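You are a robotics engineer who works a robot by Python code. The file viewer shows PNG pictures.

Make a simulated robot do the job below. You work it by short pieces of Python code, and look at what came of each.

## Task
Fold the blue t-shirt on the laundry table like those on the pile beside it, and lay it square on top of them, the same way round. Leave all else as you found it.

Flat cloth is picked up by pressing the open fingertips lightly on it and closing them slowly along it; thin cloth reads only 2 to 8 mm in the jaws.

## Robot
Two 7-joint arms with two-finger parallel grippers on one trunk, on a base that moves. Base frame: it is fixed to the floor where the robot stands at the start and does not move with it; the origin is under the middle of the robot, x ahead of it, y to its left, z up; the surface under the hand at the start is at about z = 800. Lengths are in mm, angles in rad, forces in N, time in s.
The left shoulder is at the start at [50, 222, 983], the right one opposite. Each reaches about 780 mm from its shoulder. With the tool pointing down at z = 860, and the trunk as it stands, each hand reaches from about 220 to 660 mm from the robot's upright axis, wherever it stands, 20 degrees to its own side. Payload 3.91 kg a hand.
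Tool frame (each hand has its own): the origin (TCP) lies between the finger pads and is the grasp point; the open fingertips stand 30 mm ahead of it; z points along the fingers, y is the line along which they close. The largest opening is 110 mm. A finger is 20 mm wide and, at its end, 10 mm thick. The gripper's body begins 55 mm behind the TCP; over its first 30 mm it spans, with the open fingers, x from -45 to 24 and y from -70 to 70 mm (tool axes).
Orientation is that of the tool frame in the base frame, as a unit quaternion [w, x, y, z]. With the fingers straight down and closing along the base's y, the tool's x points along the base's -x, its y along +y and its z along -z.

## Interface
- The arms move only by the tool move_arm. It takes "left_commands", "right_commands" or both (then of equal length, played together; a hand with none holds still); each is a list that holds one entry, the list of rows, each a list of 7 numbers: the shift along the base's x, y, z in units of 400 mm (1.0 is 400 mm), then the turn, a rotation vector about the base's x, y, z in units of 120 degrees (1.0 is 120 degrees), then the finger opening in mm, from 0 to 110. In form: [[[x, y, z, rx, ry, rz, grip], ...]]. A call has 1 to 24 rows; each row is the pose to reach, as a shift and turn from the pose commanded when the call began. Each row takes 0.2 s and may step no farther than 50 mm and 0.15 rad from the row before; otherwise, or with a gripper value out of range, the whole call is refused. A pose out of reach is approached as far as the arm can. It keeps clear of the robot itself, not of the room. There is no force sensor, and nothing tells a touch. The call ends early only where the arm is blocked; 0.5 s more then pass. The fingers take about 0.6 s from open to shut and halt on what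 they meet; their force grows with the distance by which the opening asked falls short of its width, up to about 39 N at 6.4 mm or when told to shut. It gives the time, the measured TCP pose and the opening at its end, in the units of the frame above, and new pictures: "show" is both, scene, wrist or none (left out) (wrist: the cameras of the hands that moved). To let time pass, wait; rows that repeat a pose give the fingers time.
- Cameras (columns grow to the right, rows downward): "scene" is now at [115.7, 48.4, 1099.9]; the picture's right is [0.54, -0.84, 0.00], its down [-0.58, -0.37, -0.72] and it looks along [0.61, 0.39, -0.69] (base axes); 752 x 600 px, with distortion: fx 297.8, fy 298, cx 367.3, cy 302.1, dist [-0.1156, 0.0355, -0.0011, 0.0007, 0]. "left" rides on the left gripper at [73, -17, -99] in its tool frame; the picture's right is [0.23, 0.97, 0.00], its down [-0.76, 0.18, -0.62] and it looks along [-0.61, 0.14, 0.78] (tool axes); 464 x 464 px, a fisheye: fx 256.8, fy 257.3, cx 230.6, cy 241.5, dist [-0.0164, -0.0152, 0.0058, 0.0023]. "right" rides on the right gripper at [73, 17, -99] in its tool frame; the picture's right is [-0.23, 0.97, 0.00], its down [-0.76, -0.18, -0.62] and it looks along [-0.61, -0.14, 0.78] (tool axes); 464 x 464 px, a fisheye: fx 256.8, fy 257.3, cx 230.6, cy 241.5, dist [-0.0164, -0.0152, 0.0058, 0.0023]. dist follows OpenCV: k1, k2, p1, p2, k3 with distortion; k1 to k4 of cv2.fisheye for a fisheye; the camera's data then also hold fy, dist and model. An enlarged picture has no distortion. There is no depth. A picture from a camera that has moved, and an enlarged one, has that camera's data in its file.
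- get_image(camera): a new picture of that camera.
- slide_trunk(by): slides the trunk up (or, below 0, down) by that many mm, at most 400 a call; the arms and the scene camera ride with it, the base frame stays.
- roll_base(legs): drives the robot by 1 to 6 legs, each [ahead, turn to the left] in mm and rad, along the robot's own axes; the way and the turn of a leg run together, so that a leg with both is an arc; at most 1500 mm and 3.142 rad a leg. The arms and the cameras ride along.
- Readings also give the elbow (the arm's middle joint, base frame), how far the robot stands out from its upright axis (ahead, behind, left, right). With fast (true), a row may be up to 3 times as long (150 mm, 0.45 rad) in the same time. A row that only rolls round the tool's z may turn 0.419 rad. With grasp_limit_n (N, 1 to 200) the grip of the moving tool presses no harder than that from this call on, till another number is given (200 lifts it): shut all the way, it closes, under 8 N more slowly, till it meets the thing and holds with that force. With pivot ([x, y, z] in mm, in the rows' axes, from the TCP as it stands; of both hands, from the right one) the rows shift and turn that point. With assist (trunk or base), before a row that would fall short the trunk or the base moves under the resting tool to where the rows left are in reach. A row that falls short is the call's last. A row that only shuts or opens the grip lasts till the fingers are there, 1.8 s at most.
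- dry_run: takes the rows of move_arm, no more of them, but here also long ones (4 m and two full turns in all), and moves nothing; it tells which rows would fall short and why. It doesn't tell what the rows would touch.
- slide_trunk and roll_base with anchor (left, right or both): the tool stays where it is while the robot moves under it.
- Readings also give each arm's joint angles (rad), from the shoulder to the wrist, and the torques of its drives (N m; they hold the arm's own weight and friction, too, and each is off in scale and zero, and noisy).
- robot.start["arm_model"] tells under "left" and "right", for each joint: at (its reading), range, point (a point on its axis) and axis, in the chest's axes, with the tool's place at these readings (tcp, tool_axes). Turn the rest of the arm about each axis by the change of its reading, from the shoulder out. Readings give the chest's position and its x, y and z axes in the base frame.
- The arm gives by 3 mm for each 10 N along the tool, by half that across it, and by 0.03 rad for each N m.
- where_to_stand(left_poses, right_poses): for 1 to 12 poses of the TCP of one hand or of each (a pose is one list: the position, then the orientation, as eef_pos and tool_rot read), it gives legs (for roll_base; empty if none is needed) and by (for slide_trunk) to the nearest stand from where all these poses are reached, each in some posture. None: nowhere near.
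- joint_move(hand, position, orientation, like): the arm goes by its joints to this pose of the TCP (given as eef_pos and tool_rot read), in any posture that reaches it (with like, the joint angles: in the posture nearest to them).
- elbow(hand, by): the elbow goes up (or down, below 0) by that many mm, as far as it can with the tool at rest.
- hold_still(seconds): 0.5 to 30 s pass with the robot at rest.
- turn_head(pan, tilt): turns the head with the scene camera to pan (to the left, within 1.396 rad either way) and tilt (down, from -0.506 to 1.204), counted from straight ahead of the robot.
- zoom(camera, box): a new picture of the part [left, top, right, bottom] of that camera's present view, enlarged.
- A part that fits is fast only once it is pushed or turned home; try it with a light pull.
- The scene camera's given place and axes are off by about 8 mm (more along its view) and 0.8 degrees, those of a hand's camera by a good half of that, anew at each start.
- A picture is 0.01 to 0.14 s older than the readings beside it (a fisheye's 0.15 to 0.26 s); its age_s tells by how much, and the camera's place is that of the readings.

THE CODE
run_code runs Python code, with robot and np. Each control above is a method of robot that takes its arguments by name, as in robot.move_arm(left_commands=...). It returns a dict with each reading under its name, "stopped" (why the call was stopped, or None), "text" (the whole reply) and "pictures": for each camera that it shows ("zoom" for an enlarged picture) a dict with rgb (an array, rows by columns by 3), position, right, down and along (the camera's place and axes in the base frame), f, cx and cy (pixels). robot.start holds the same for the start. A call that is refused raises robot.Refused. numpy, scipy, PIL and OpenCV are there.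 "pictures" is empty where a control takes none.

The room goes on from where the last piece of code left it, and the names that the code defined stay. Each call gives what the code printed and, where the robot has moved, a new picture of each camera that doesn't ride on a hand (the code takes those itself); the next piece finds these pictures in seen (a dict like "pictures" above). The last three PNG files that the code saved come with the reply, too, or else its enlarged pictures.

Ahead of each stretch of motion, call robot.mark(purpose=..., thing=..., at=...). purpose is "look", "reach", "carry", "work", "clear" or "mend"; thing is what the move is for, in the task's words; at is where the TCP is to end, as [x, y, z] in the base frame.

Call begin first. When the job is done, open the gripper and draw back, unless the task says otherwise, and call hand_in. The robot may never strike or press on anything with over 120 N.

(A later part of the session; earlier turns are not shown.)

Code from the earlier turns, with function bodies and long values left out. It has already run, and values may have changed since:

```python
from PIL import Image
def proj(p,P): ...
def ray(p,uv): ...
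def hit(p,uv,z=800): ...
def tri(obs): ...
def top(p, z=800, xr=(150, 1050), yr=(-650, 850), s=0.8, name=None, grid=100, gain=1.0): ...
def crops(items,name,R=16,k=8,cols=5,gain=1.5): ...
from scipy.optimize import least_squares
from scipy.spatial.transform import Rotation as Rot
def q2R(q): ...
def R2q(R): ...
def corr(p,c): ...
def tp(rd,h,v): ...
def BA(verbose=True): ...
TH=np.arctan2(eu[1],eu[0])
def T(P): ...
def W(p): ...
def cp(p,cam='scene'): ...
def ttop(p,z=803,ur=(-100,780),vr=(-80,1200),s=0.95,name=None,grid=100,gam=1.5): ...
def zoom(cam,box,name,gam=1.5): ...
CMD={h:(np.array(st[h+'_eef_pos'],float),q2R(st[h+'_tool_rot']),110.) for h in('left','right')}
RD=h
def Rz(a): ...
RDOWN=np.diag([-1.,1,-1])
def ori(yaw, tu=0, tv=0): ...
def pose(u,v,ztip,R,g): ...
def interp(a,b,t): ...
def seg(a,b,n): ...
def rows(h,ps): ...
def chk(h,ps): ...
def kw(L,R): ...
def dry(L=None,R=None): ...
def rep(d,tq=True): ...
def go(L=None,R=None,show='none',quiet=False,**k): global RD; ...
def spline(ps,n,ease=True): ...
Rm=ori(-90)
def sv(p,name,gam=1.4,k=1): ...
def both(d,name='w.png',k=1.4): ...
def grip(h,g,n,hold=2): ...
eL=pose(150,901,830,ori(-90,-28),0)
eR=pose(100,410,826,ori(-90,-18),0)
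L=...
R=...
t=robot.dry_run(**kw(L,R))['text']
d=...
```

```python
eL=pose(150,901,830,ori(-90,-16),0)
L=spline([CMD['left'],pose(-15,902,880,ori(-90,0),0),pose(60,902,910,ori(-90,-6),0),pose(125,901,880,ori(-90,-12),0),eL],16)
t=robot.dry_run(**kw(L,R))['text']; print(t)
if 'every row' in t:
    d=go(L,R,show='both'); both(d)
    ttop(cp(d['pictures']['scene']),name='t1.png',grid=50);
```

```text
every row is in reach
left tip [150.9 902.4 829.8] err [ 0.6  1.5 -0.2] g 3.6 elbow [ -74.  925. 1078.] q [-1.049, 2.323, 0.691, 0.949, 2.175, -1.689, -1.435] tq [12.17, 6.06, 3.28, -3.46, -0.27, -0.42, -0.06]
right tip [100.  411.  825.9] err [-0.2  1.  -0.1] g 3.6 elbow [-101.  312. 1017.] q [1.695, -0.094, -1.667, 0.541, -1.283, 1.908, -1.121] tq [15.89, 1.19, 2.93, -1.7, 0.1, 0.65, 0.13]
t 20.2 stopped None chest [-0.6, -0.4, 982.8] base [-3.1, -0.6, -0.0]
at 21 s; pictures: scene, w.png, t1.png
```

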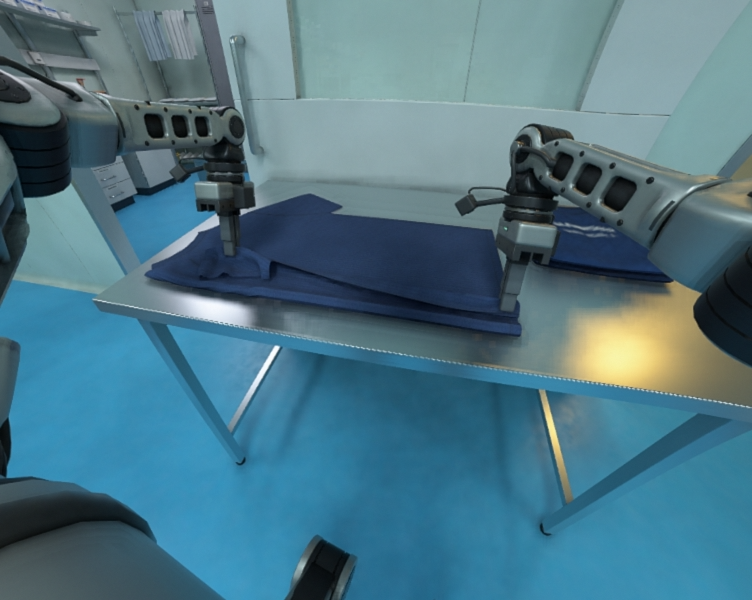

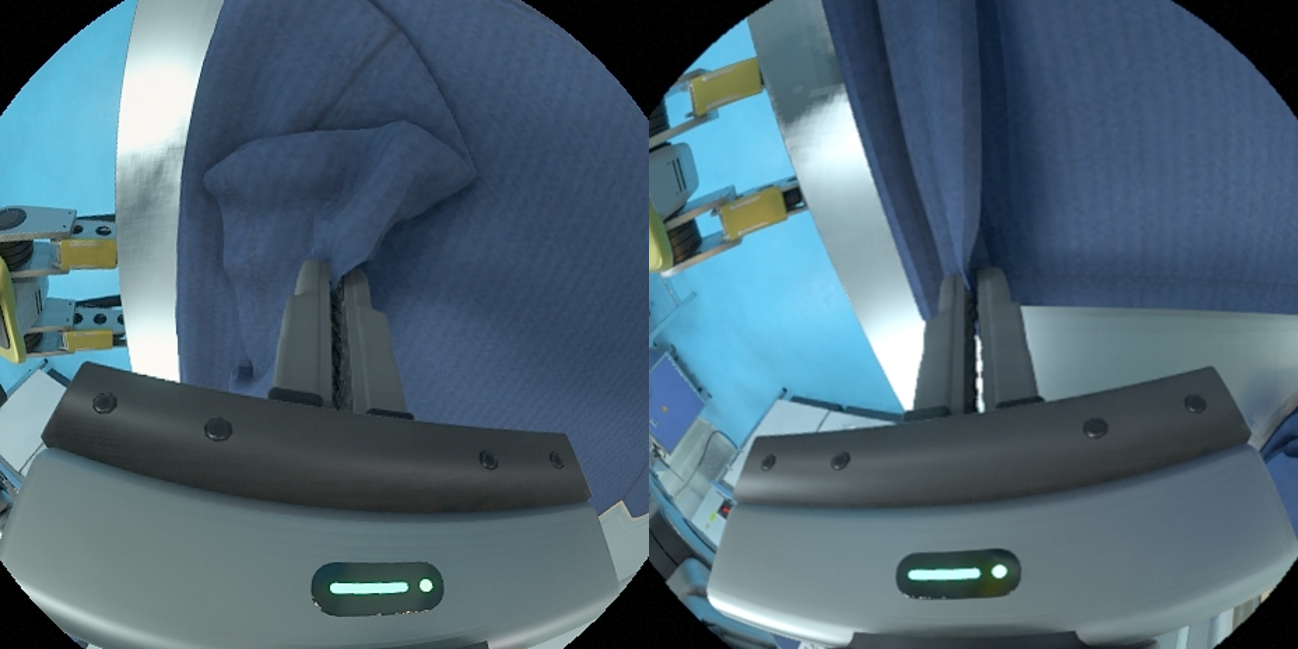

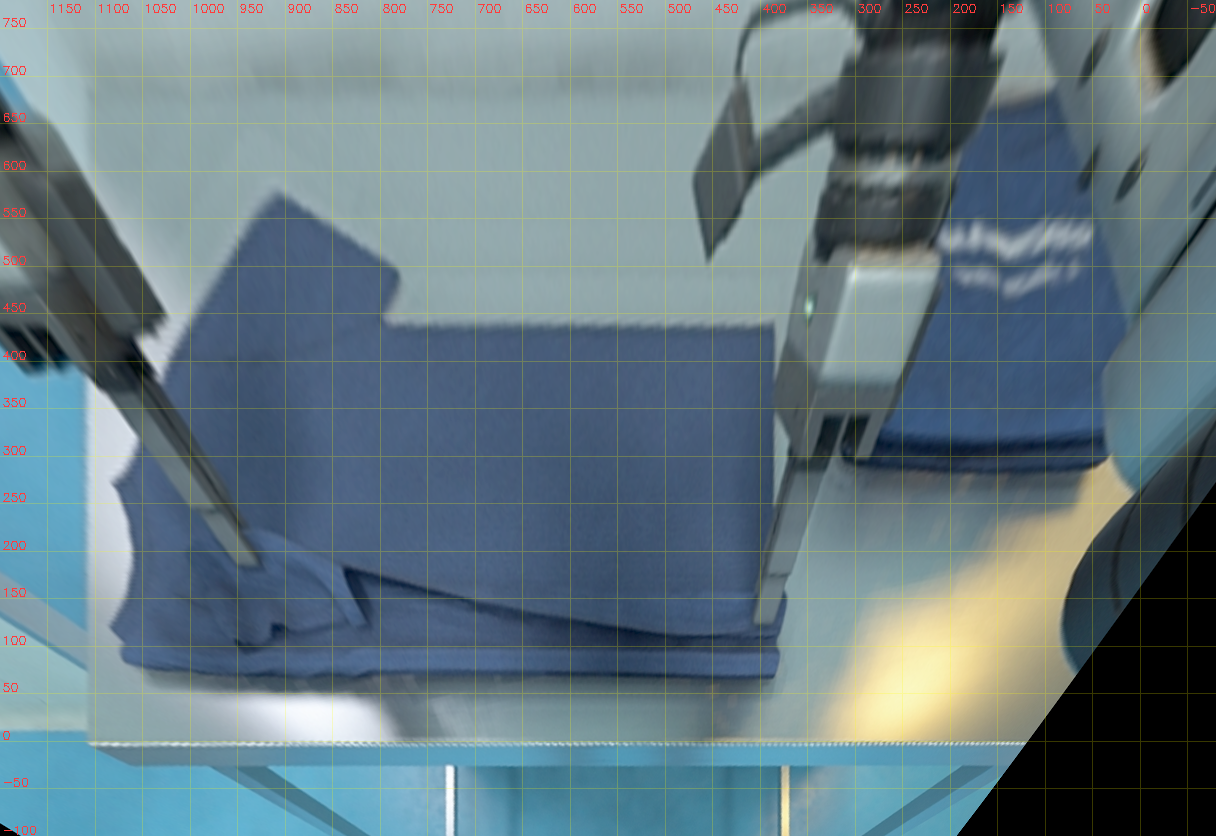

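```python
Za=zoom('scene',[130,200,330,330],'z1.png'); Zb=zoom('scene',[350,240,550,370],'z2.png')
a=ttop(cp(d['pictures']['left'],'left'),z=808,ur=(-20,260),vr=(780,1060),s=2,grid=50); b=ttop(cp(d['pictures']['right'],'right'),z=808,ur=(-20,260),vr=(300,580),s=2,grid=50)
Image.fromarray(np.hstack([a,b])).save('t1.png')
```

```text
at 21 s; pictures: z1.png, z2.png, t1.png
```

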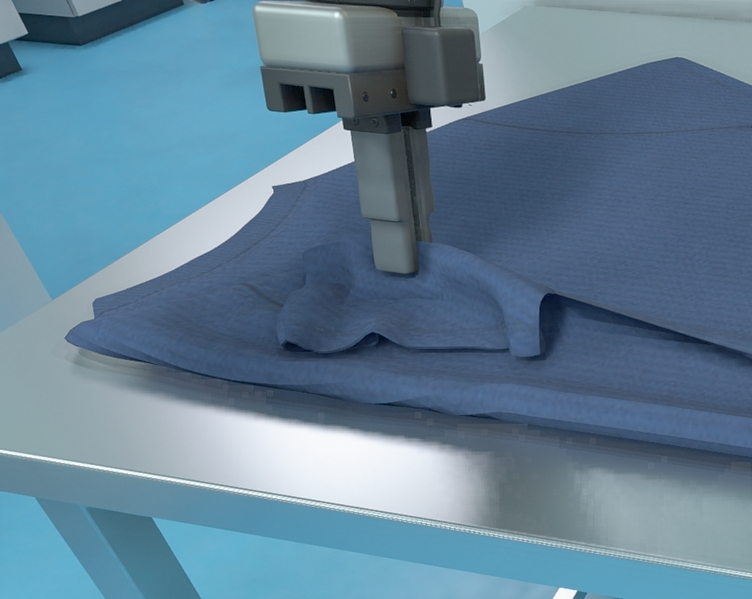

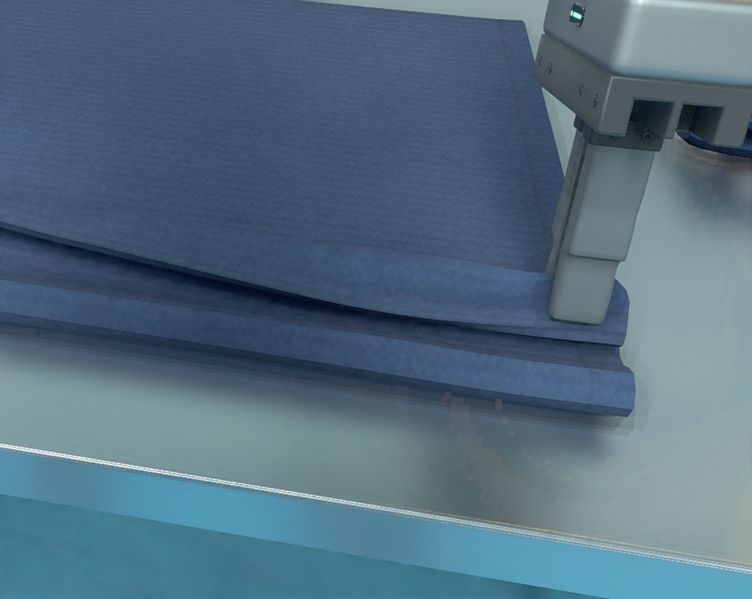

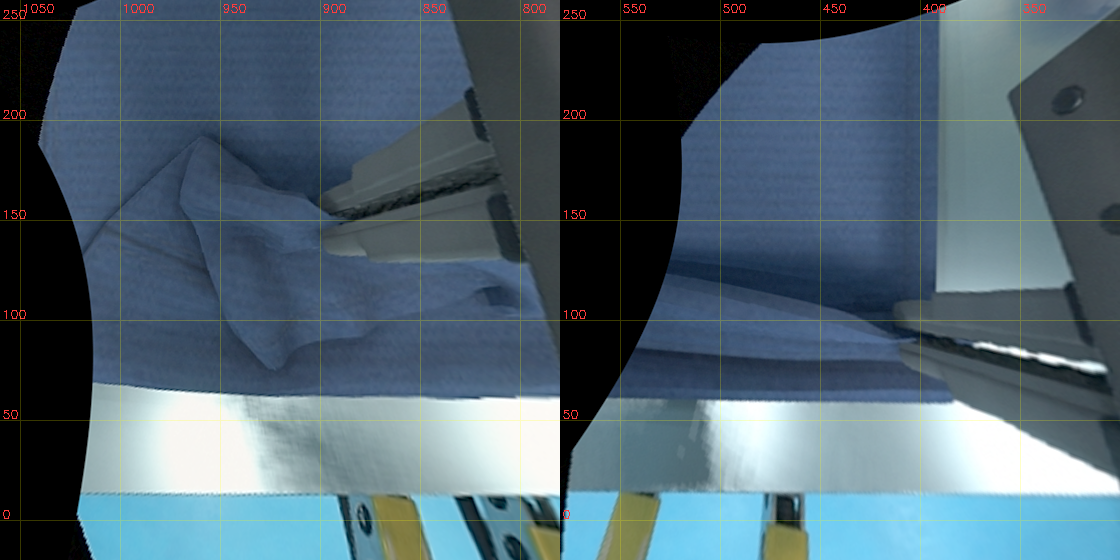

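```python
eL=pose(185,901,900,ori(-90,0),50); eR=pose(135,410,900,ori(-90,0),50)
robot.mark(purpose='clear',thing='near side of the blue t-shirt',at=list(map(float,eR[0])))
mL=pose(162,901,826,ori(-90,-12),36); mR=pose(112,410,824,ori(-90,-14),36)
L=seg(CMD['left'],mL,4)+spline([mL,pose(180,901,845,ori(-90,-5),48),eL],6)
R=seg(CMD['right'],mR,4)+spline([mR,pose(130,410,843,ori(-90,-6),48),eR],6)
t=robot.dry_run(**kw(L,R))['text']; print(t)
if 'every row' in t:
    d=go(L,R,show='both'); both(d)
    ttop(cp(d['pictures']['scene']),name='t1.png',grid=50);
    Za=zoom('scene',[130,170,550,370],'z1.png')
```

```text
every row is in reach
left tip [185.4 900.8 900. ] err [ 0.4 -0.1  0. ] g 49.6 elbow [-101.  935. 1103.] q [-0.86, 2.288, 0.721, 1.016, 2.089, -1.593, -1.391] tq [11.23, 9.69, 3.71, -3.49, -0.11, -0.19, -0.1]
right tip [133.8 411.5 899.7] err [-1.4  1.2 -0.3] g 49.6 elbow [-118.  277. 1063.] q [1.855, 0.023, -1.618, 0.777, -1.34, 1.745, -1.014] tq [15.7, 1.65, 4.07, -2.61, 0.06, 0.3, 0.08]
t 23.2 stopped None chest [-0.5, -0.5, 982.7] base [-3.1, -0.6, -0.0]
at 23 s; pictures: scene, w.png, t1.png, z1.png
```

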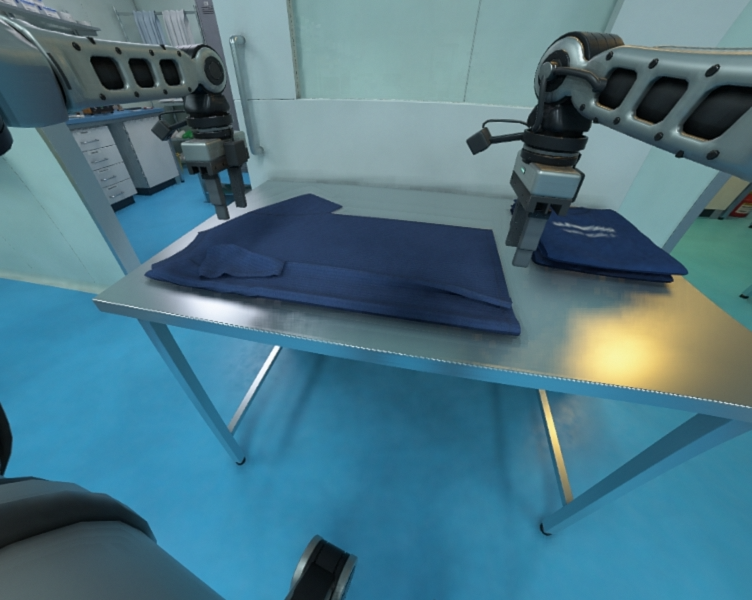

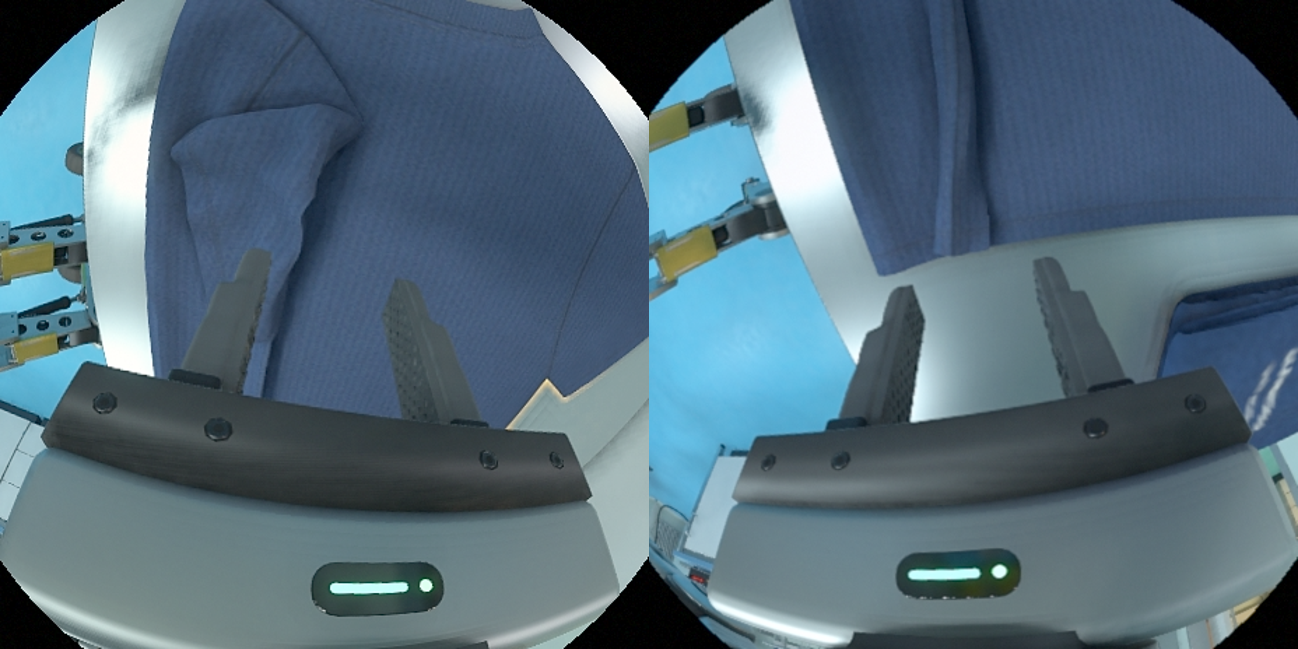

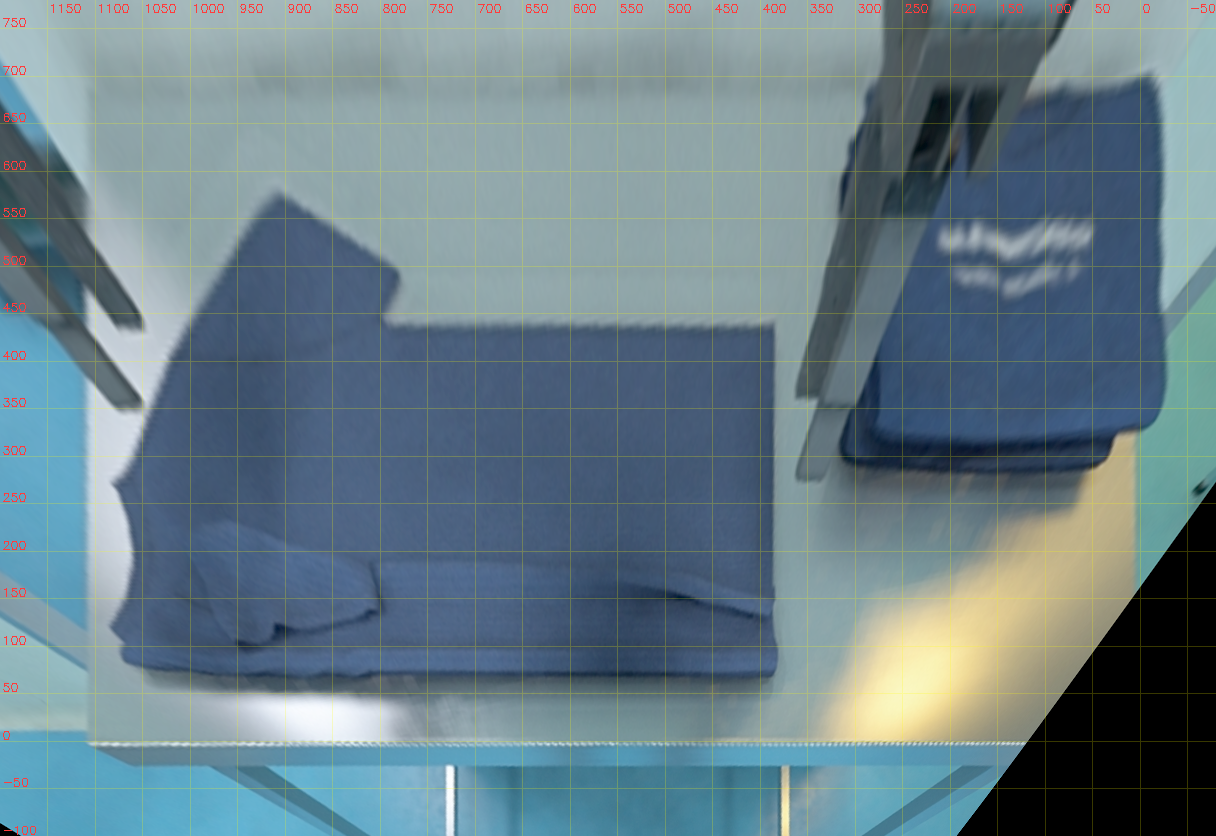

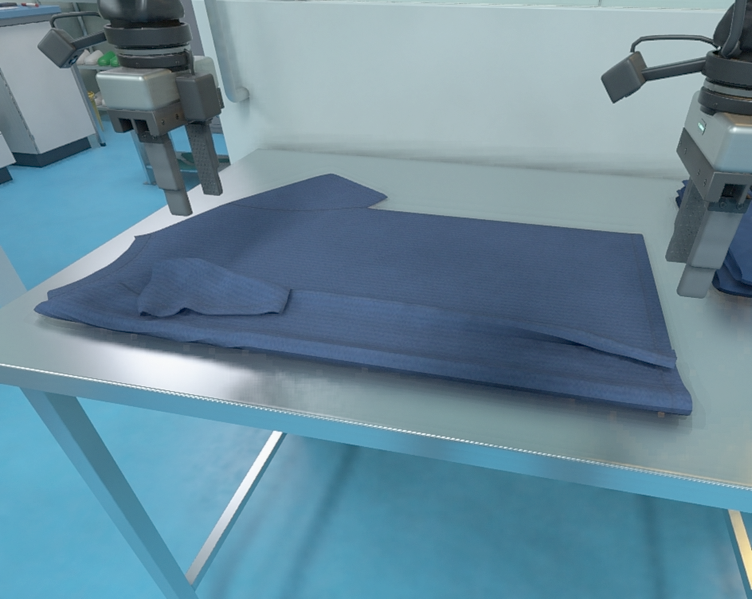

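```python
Za=zoom('scene',[440,270,540,350],'z1.png'); Zb=zoom('right',[150,100,270,220],'z2.png'); Zc=zoom('scene',[170,220,310,310],'z3.png')
Lc=d['pictures']['left']
```

```text
at 23 s; pictures: z1.png, z2.png, z3.png
```

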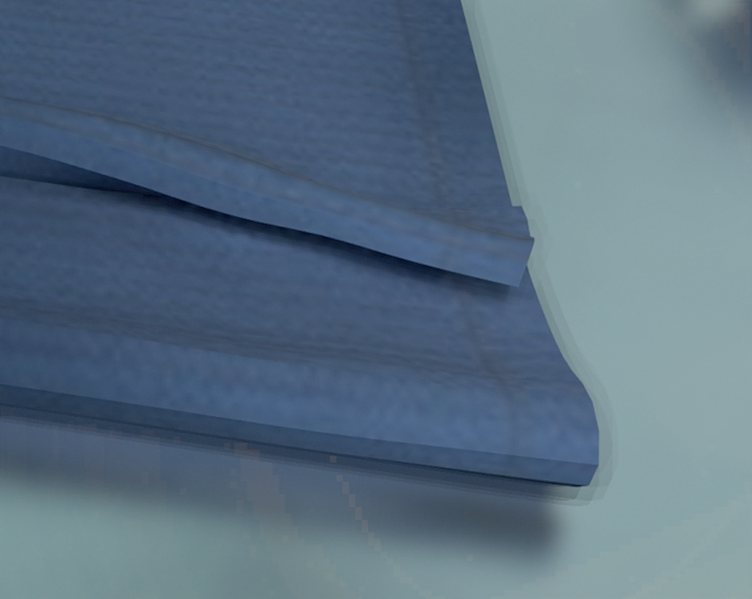

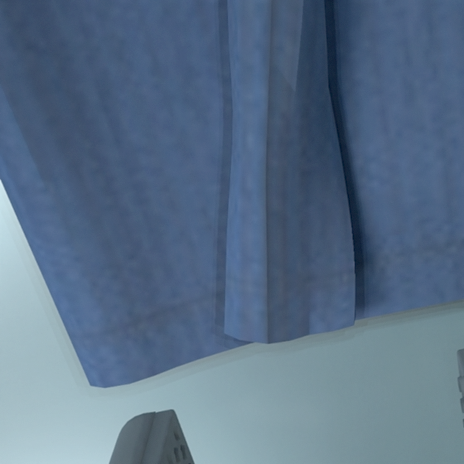

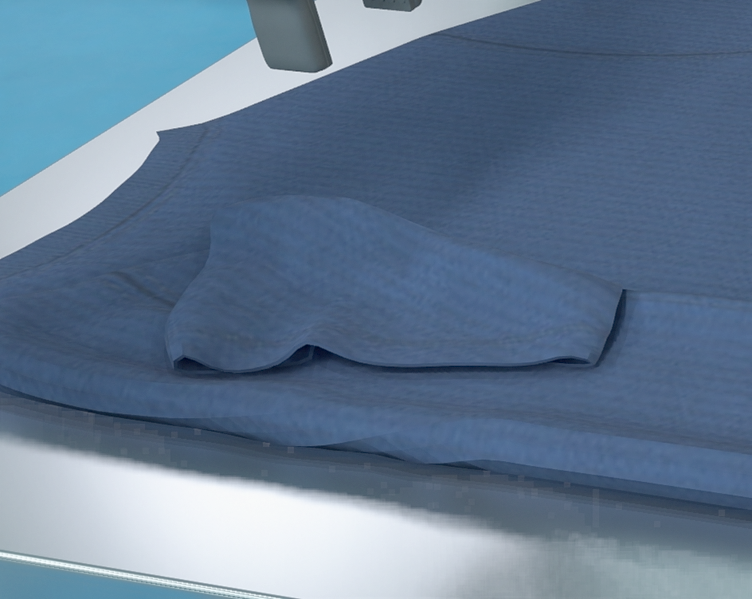

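```python
a=cp(Za); b=cp(Zb,'right')
for n,u1,u2 in [('lip free corner',(520,287),(224,332)),('lip crease',(534,238),(268,343)),('lip far',(520,207),(352,325)),('fold outer',(598,465),(90,385))]:
    X,e=tri([(a,u1),(b,u2)]); print(n,T(X).round(1),e)
a=cp(Zc); b=cp(Lc,'left')
for n,u1,u2 in [('sleeve tip',(172,362),(171/1.4,153/1.4))]:
    X,e=tri([(a,u1),(b,u2)]); print(n,T(X).round(1),e)
ttop(b,z=812,ur=(20,420),vr=(760,1120),s=2.2,grid=50,name='t1.png');
```

```text
lip free corner [105.6 399.3 821.8] [array([-3.4,  0.5]), array([0.4, 2.5])]
lip crease [117.1 395.9 826.8] [array([-2.6,  0.5]), array([0.3, 2. ])]
lip far [139.3 392.7 818.9] [array([-1.2,  0.3]), array([0.1, 1. ])]
fold outer [ 61.4 389.  813.9] [array([-3.1,  0.4]), array([0.4, 1.9])]
sleeve tip [ 83.7 928.9 818.2] [array([ 5. , -0.7]), array([-1. , -1.3])]
at 23 s; pictures: t1.png
```

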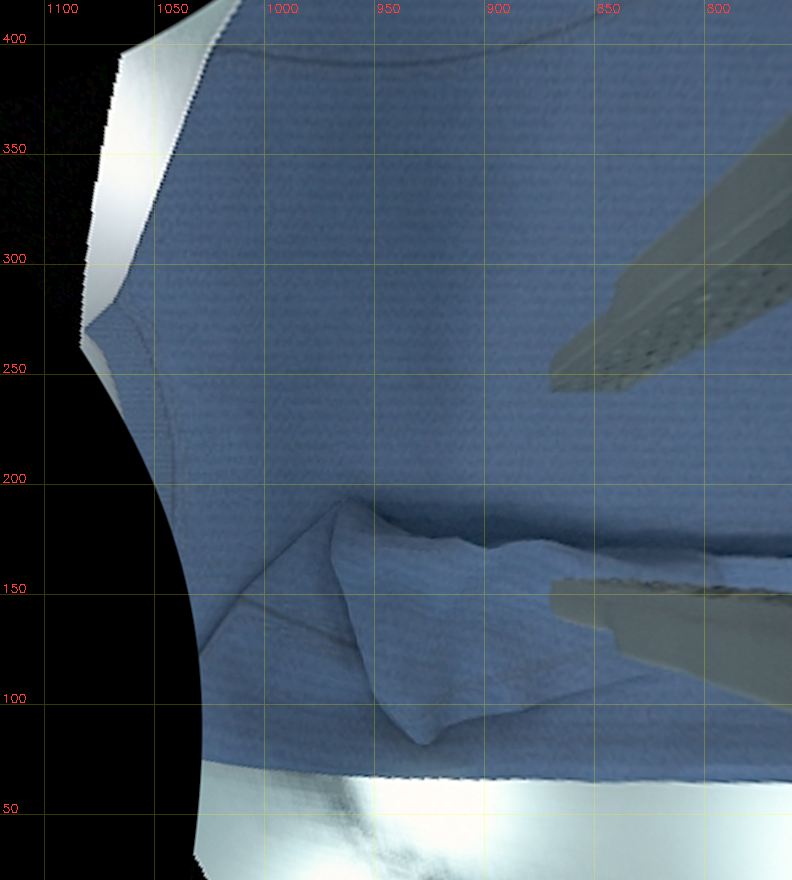

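```python
a0=pose(88,418,814,ori(-90,10),0); a1=pose(172,418,813,ori(-90,15),0); a2=pose(200,418,900,ori(-90,15),0)
robot.mark(purpose='mend',thing='curled hem corner of the blue t-shirt',at=list(map(float,a1[0])))
R=spline([CMD['right'],pose(90,418,850,ori(-90,8),0),a0],7)+seg(a0,a1,7)+spline([a1,pose(190,418,835,ori(-90,15),0),a2],5)
t=robot.dry_run(**kw(None,R))['text']; print(t,chk('right',R))
if 'every row' in t:
    d=go(None,R,show='both'); both(d)
    Za=zoom('scene',[330,220,550,370],'z1.png')
```

```text
every row is in reach (np.float64(21.8), 0.035)
left tip [185.3 900.9 899.5] err [ 0.3 -0.  -0.5] g 49.6 elbow [-101.  935. 1103.] q [-0.862, 2.288, 0.719, 1.016, 2.089, -1.592, -1.391] tq [11.19, 8.78, 4.17, -3.56, -0.12, -0.1, -0.11]
right tip [199.5 418.5 899. ] err [-0.6  0.4 -1. ] g 0.0 elbow [-114.  293. 1064.] q [1.84, -0.033, -1.628, 0.686, -1.475, 1.511, -1.059] tq [15.8, 1.27, 3.24, -2.52, -0.06, -0.02, 0.14]
t 27.4 stopped None chest [-0.5, -0.4, 983.0] base [-3.1, -0.6, -0.0]
at 27 s; pictures: scene, w.png, z1.png
```

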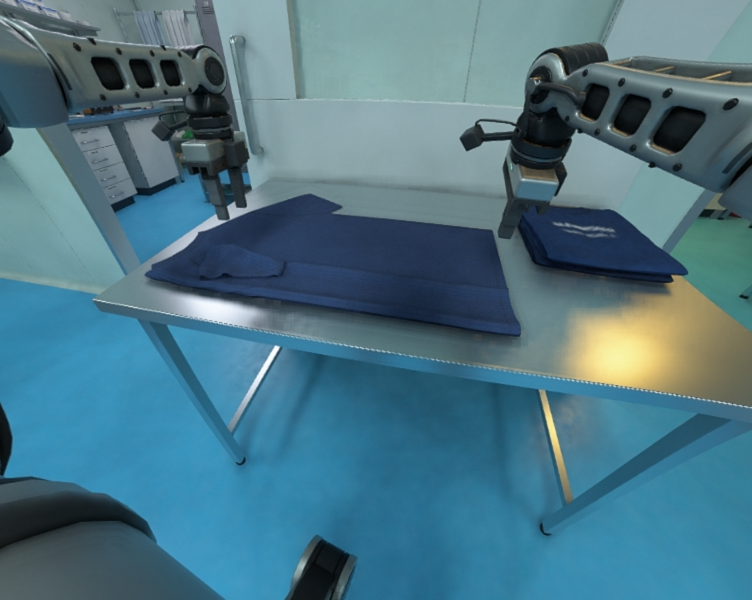

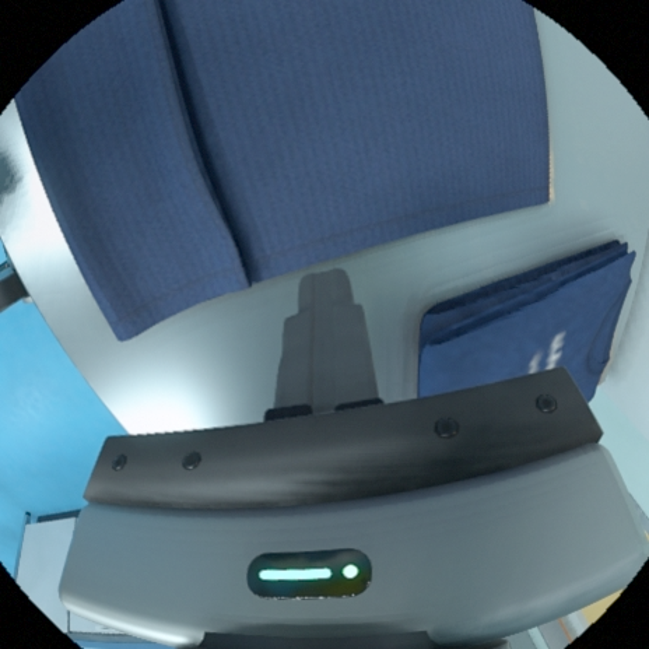

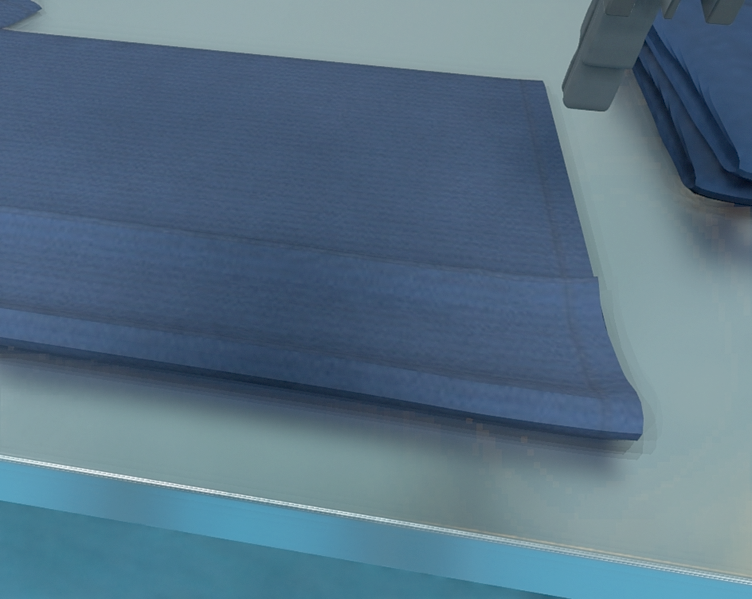

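```python
S4=cp(d['pictures']['scene'])
for n,uv in [('left wall base',(0,278)),('left wall base2',(90,292)),('cab',(110,212)),('cart',(210,203))]: print(n,T(hit(S4,uv,0)).round(0))
AM=robot.start['arm_model']
def fk(h,q):
    m=AM[h]; R=np.eye(3); t=np.zeros(3); pts=[]
    for i in range(7):
        p=np.array(m['point'][i]); a=np.array(m['axis'][i]); a=a/np.linalg.norm(a)
        pts.append(R@p+t)
        Ri=Rot.from_rotvec(a*(q[i]-m['at'][i])).as_matrix()
        t=R@(p-Ri@p)+t; R=R@Ri
    return R@np.array(m['tcp'])+t, R@np.array(m['tool_axes']).T, np.array(pts)
for h_ in('left','right'):
    p,R_,pts=fk(h_,d[h_+'_joint angles']); print(p+d['chest position'],d[h_+'_eef_pos'],pts[3]+d['chest position'],d[h_+'_elbow'])
def ik(h,p,R,q0,w=0.02,qref=None):
    lo,hi=np.array(AM[h]['range']).T; qref=np.array(q0 if qref is None else qref)
    def f(q):
        a,B,_=fk(h,q); return np.r_[(a-p)/5,Rot.from_matrix(B@R.T).as_rotvec()*50,w*(q-qref)]
    s=least_squares(f,np.clip(q0,lo+.02,hi-.02),bounds=(lo+.01,hi-.01)); a,B,pts=fk(h,s.x)
    return s.x,np.linalg.norm(a-p),pts
def inchest(ps,ur,vr,hd=0,zc=983):
    b=W([ur,vr,zc]); Q=Rz(TH+np.radians(hd)); return Q.T@(ps[0]-b),Q.T@ps[1]
for yaw in(-90,90):
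  for q0 in ([1.8,0.1,-1.6,0.8,-1.3,1.7,-1.0],[1.8,0.1,-1.6,0.8,1.6,-1.6,-1.0],[1.8,0.1,1.6,0.8,1.3,1.7,1.0],[1.8,0.1,1.6,0.8,-1.3,-1.7,1.0]):
    q,e,pts=ik('left',*inchest(pose(465,900,803,ori(yaw),50),-160,660),q0); print(yaw,q,round(e,1),pts[3].round(0))
print(d['left_joint angles'])
```

```text
left wall base [ 749. 3455.    0.]
left wall base2 [ 761. 2649.    0.]
cab [1939. 3793.    0.]
cart [2330. 2808.    0.]
[501.297 462.925 929.37 ] [502.0, 462.6, 929.5] [ 215.356  437.415 1105.391] [214.6, 437.2, 1102.6]
[607.574  -8.129 929.086] [608.0, -8.1, 928.0] [ 335.867 -192.819 1060.812] [335.1, -193.9, 1063.5]
-90 [ 2.153  0.448 -2.556  1.746 -1.864  0.69  -2.992] 90.6 [287. 341. 136.]
-90 [ 1.651  0.283 -1.615  0.513  1.628 -1.627 -1.341] 0.0 [340. 286.  23.]
-90 [ 1.676 -0.219  1.715  0.513  1.415  1.601  1.282] 0.0 [343. 177.  28.]
-90 [ 2.163 -0.373  2.556  1.733 -1.343 -0.663  2.992] 87.2 [293. 124. 143.]
90 [ 1.676  0.28  -1.714  0.512 -1.422  1.603 -1.343] 0.0 [340. 286.  28.]
90 [ 2.153  0.448 -2.556  1.746  1.278 -0.689 -2.992] 90.6 [287. 341. 136.]
90 [ 2.163 -0.373  2.556  1.733  1.799  0.663  2.992] 87.2 [293. 124. 143.]
90 [ 1.613 -0.22   1.459  0.513 -1.486 -1.665  1.28 ] 0.0 [344. 177.  15.]
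[-0.862, 2.288, 0.719, 1.016, 2.089, -1.592, -1.391]
at 27 s; pictures: none, as the robot has not moved
```

```python
Rt=Rz(np.radians(-90))@RDOWN
pt=np.array([575.,270.,965.])
q,e,pts=ik('left',pt-np.array(d['chest position']),Rt,[1.85,0.4,-1.5,0.9,1.6,-1.6,-1.3]); print(q,e,pts[3])
robot.mark(purpose='reach',thing='far sleeve of the blue t-shirt',at=list(map(float,pt)))
try:
    d=robot.joint_move(hand='left',position=list(map(float,pt)),orientation=R2q(Rt),like=list(map(float,q)))
    CMD['left']=(pt,Rt,50.); rep(d)
except robot.Refused as ex: print('refused',ex)
```

```text
[ 1.878  0.48  -1.546  0.8    1.653 -1.879 -1.235] 6.529039764459875e-06 [310.298 341.922  83.   ]
left tip [216.6 697.  935.1] err [-0.5 -0.5  0.1] g 49.6 elbow [ -31.  822. 1070.] q [1.892, 0.482, -1.58, 0.799, 1.684, -1.869, -1.237] tq [14.0, -1.69, 3.66, -0.55, -0.22, -0.11, -0.17]
right tip [199.6 418.7 898.8] err [-0.6  0.6 -1.2] g 0.0 elbow [-112.  293. 1061.] q [1.838, -0.033, -1.63, 0.688, -1.477, 1.51, -1.058] tq [15.42, 1.16, 3.64, -2.14, -0.08, 0.04, 0.14]
t 33.2 stopped None chest [-0.5, -0.4, 983.1] base [-3.1, -0.6, -0.0]
at 33 s; pictures: scene
```

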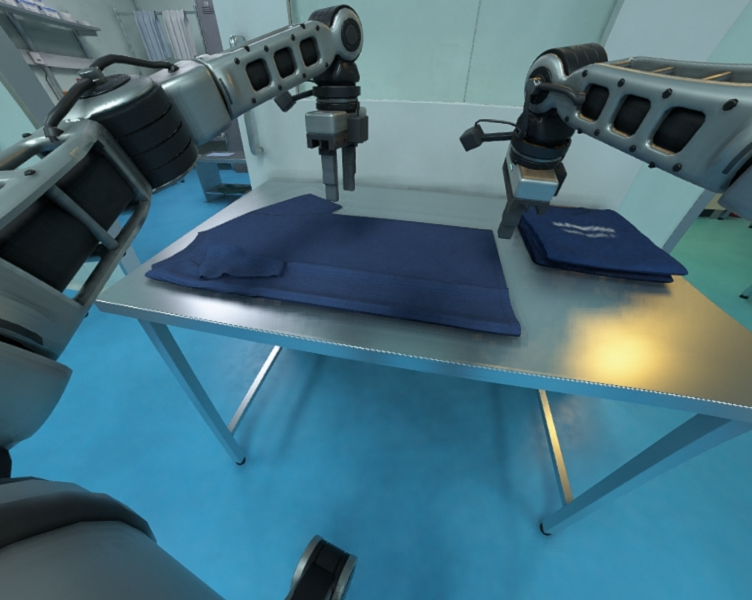

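```python
def where(d=None):
    x,y,hd=(d or RD)['robot x, y, heading']; return (*T([x,y]),hd-TH)
def resync(d):
    global RD
    RD=d
    for h in('left','right'): CMD[h]=(np.array(d[h+'_eef_pos'],float),q2R(d[h+'_tool_rot']),CMD[h][2])
u0,v0,h0=where(d)
du,dv=-168-u0,660-v0; al=np.arctan2(dv,du); c=np.hypot(du,dv)
legs=[[0,float(2*al-h0)],[float(c*al/np.sin(al)),float(-2*al)]]; print(legs)
robot.mark(purpose='reach',thing='far side of the blue t-shirt',at=list(map(float,W([407,930,965]))))
d=robot.roll_base(legs=legs); resync(d); print(d['text']); print(where(d))
```

```text
[[0, 1.0640077131696588], [267.95751889659044, -0.8556905960959825]]
t: 38.8
left_eef_pos: [712.1, 541.1, 965.5]
left_tool_rot: [0.002, 0.628, 0.778, -0.002]
left_gripper_width: 49.6
left_joint angles: [1.888, 0.48, -1.574, 0.799, 1.681, -1.868, -1.237]
left_joint torques: [14.63, -0.51, 3.74, -0.19, -0.17, -0.1, -0.12]
left_elbow: [435.9, 559.0, 1067.0]
right_eef_pos: [804.0, 275.4, 928.4]
right_tool_rot: [0.069, 0.538, 0.833, 0.109]
right_gripper_width: 0.0
right_joint angles: [1.838, -0.031, -1.627, 0.688, -1.475, 1.51, -1.058]
right_joint torques: [15.82, 1.32, 3.33, -2.22, -0.05, 0.04, 0.18]
right_elbow: [578.7, 37.2, 1060.1]
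trunk travel left (down, up): [-225.0, 257.0]
robot x, y, heading: [209.8, 155.6, 0.218]
stands out: [653.0, 293.0, 398.0, 293.0]
chest position: [208.0, 154.1, 983.9]
chest axes: [[0.977, 0.2132, -0.0001], [-0.2132, 0.977, 0.0001], [0.0001, -0.0001, 1.0]]
head pan, tilt: [0.419, 0.681]
(np.float64(-163.83250888269274), np.float64(660.9747691060544), np.float64(0.009682882926323716))
at 39 s; pictures: scene
```

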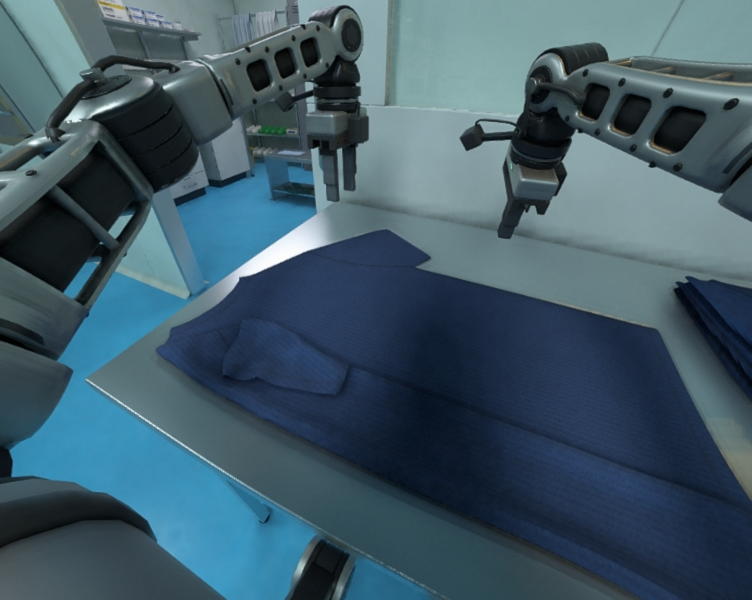

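```python
S5=d['pictures']['scene']
robot.mark(purpose='look',thing='blue t-shirt',at=list(map(float,CMD['left'][0])))
d=robot.turn_head(pan=0.0,tilt=0.85); S6=d['pictures']['scene']
ttop(cp(S5),name='t1.png',grid=50); ttop(cp(S6),name='t2.png',grid=50);
```

```text
at 40 s; pictures: scene, t1.png, t2.png
```

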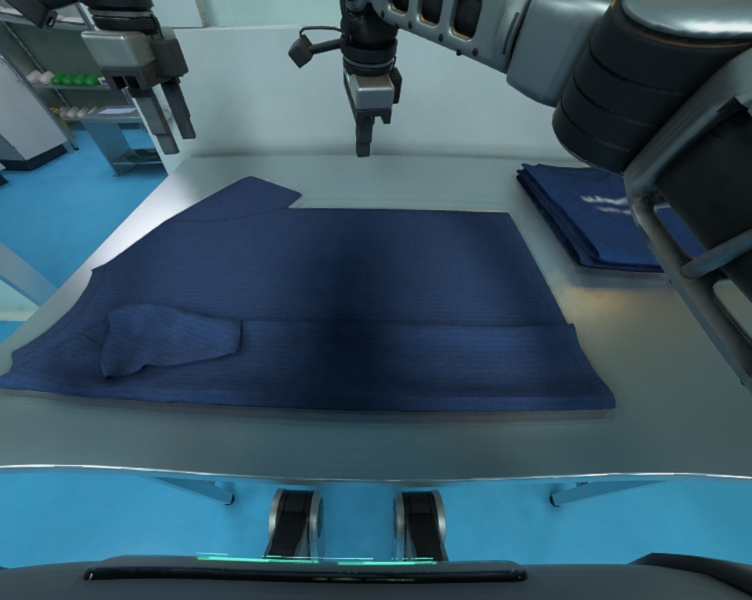

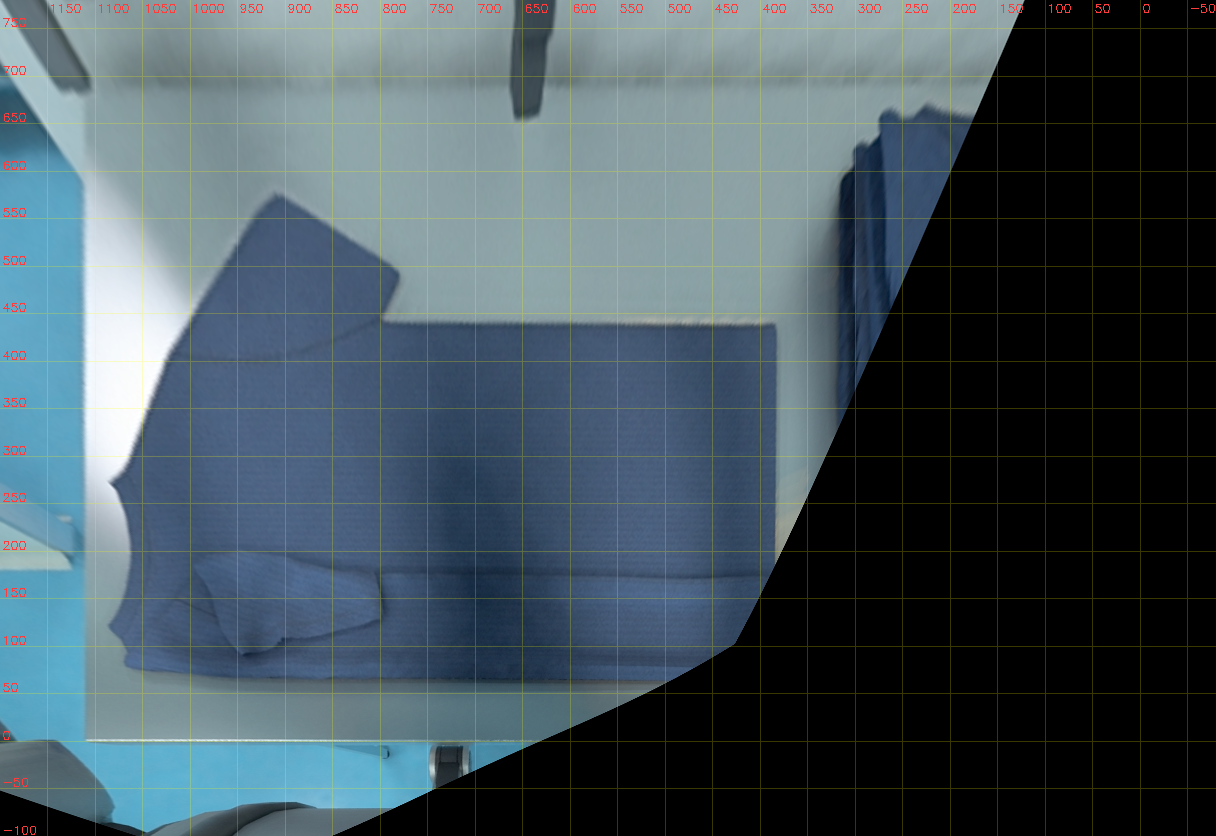

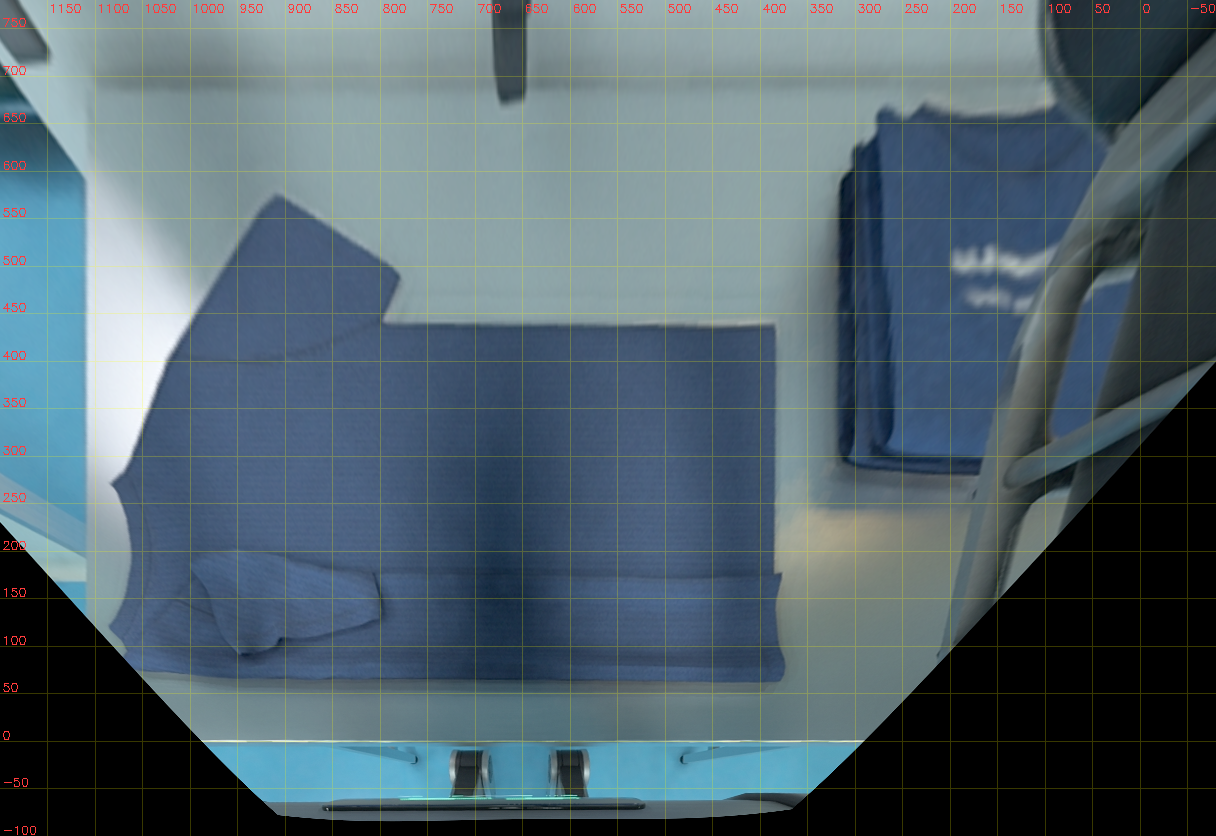

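```python
for uu in (474,470,466,462):
    print(uu,robot.dry_run(**kw([pose(uu,897,830,Rm,52),pose(uu,897,799,Rm,52)],None))['text'][:150])
```

```text
474 left hand would fall short: row 1, 2 (row 1: the arm is stretched; short by 20.0 mm and 0.0 rad; no clear posture reaches the last pose from here; it 
470 left hand would fall short: row 1 (row 1: the arm is stretched; short by 9.0 mm and 0.0 rad; the last pose is in reach with the trunk moved by 50.0 mm
466 every row is in reach
462 every row is in reach
at 40 s; pictures: scene
```

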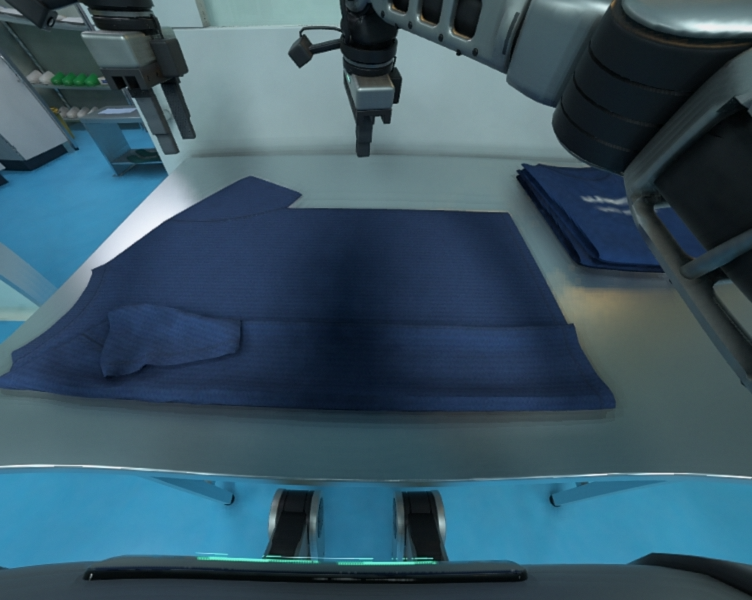

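```python
gL=pose(464,897,799.5,Rm,52); gR=pose(406,408,799.5,Rm,42)
robot.mark(purpose='reach',thing='far sleeve and far hem corner of the blue t-shirt',at=list(map(float,gR[0])))
hL=pose(464,897,811,Rm,52); hR=pose(406,408,811,Rm,42)
L=spline([CMD['left'],pose(450,900,860,Rm,52),hL],13)+seg(hL,gL,3)
R=spline([CMD['right'],pose(412,450,875,Rm,42),pose(406,410,838,Rm,42),hR],13)+seg(hR,gR,3)
t=robot.dry_run(**kw(L,R))['text']; print(t,chk('left',L),chk('right',R))
if 'every row' in t:
    d=go(L,R,show='both'); both(d)
```

```text
every row is in reach (np.float64(13.3), 0.001) (np.float64(26.2), 0.052)
left tip [464.5 896.8 802.7] err [ 0.5 -0.1  3.2] g 51.6 elbow [ 177.  928. 1004.] q [1.635, 0.208, -1.566, 0.389, 1.573, -1.634, -1.393] tq [12.84, -0.23, 1.4, -0.29, -0.07, -0.38, -0.18]
right tip [407.1 409.  801.5] err [0.9 1.2 2. ] g 42.1 elbow [ 144.  288. 1013.] q [1.695, 0.593, -1.669, 1.079, -1.464, 1.592, -1.082] tq [12.84, -0.4, 3.79, -1.57, 0.13, 0.35, 0.17]
t 43.6 stopped None chest [207.6, 154.1, 984.2] base [210.2, 155.7, 0.218]
at 44 s; pictures: scene, w.png
```

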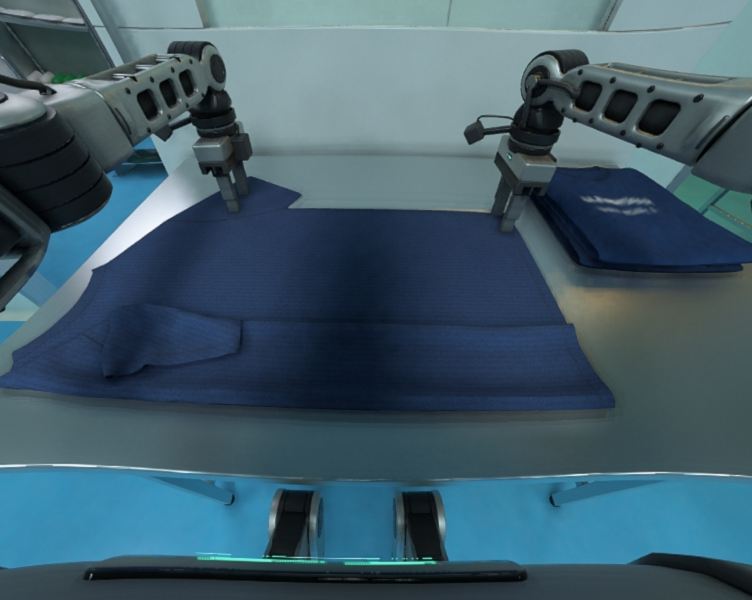

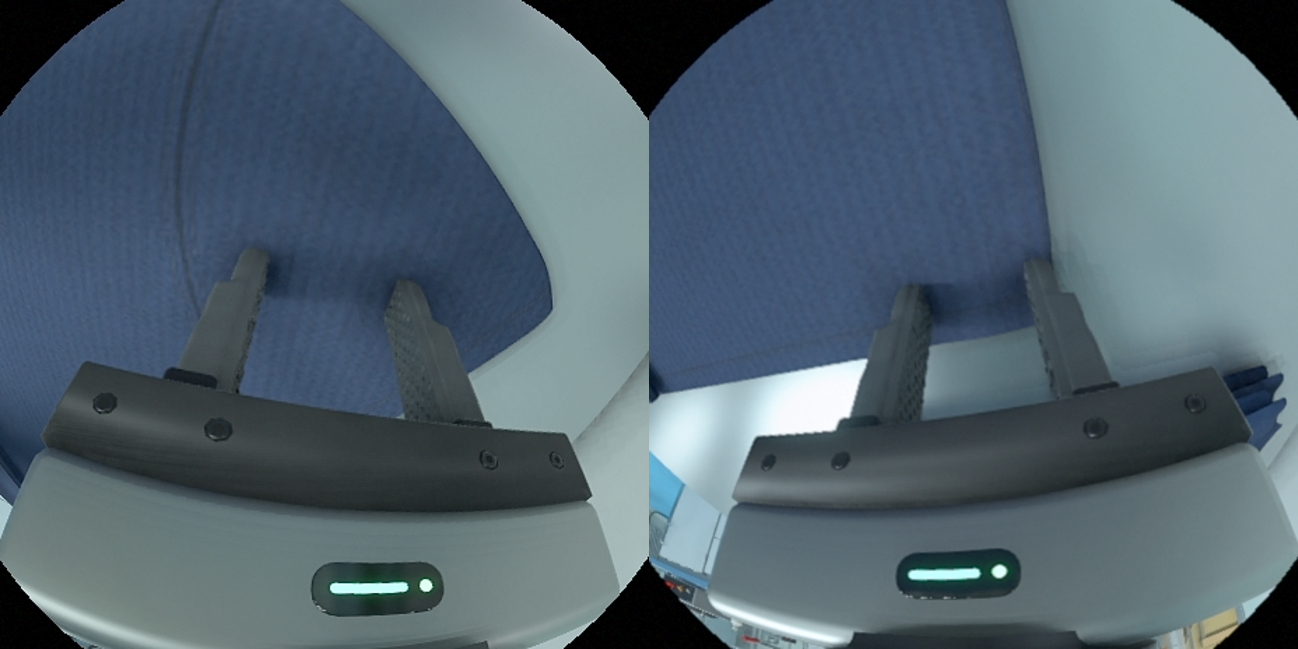

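```python
robot.mark(purpose='work',thing='pinch the far side of the blue t-shirt',at=list(map(float,CMD['right'][0])))
d=go(grip('left',0,8,1),grip('right',0,8,1),show='both'); both(d)
ttop(cp(d['pictures']['scene']),name='t1.png',grid=50);
```

```text
left tip [464.6 896.8 802.6] err [ 0.7 -0.1  3.1] g 3.7 elbow [ 179.  921. 1002.] q [1.635, 0.197, -1.559, 0.365, 1.571, -1.637, -1.41] tq [12.39, 0.38, 0.89, 0.35, -0.17, -0.32, -0.06]
right tip [405.9 410.  802.6] err [-0.5  1.9  3.1] g 3.3 elbow [ 140.  290. 1015.] q [1.695, 0.595, -1.669, 1.089, -1.47, 1.59, -1.077] tq [12.56, 0.22, 4.05, -1.56, 0.07, 0.13, 0.11]
t 47.4 stopped None chest [207.5, 154.1, 983.9] base [210.2, 155.7, 0.218]
at 47 s; pictures: scene, w.png, t1.png
```

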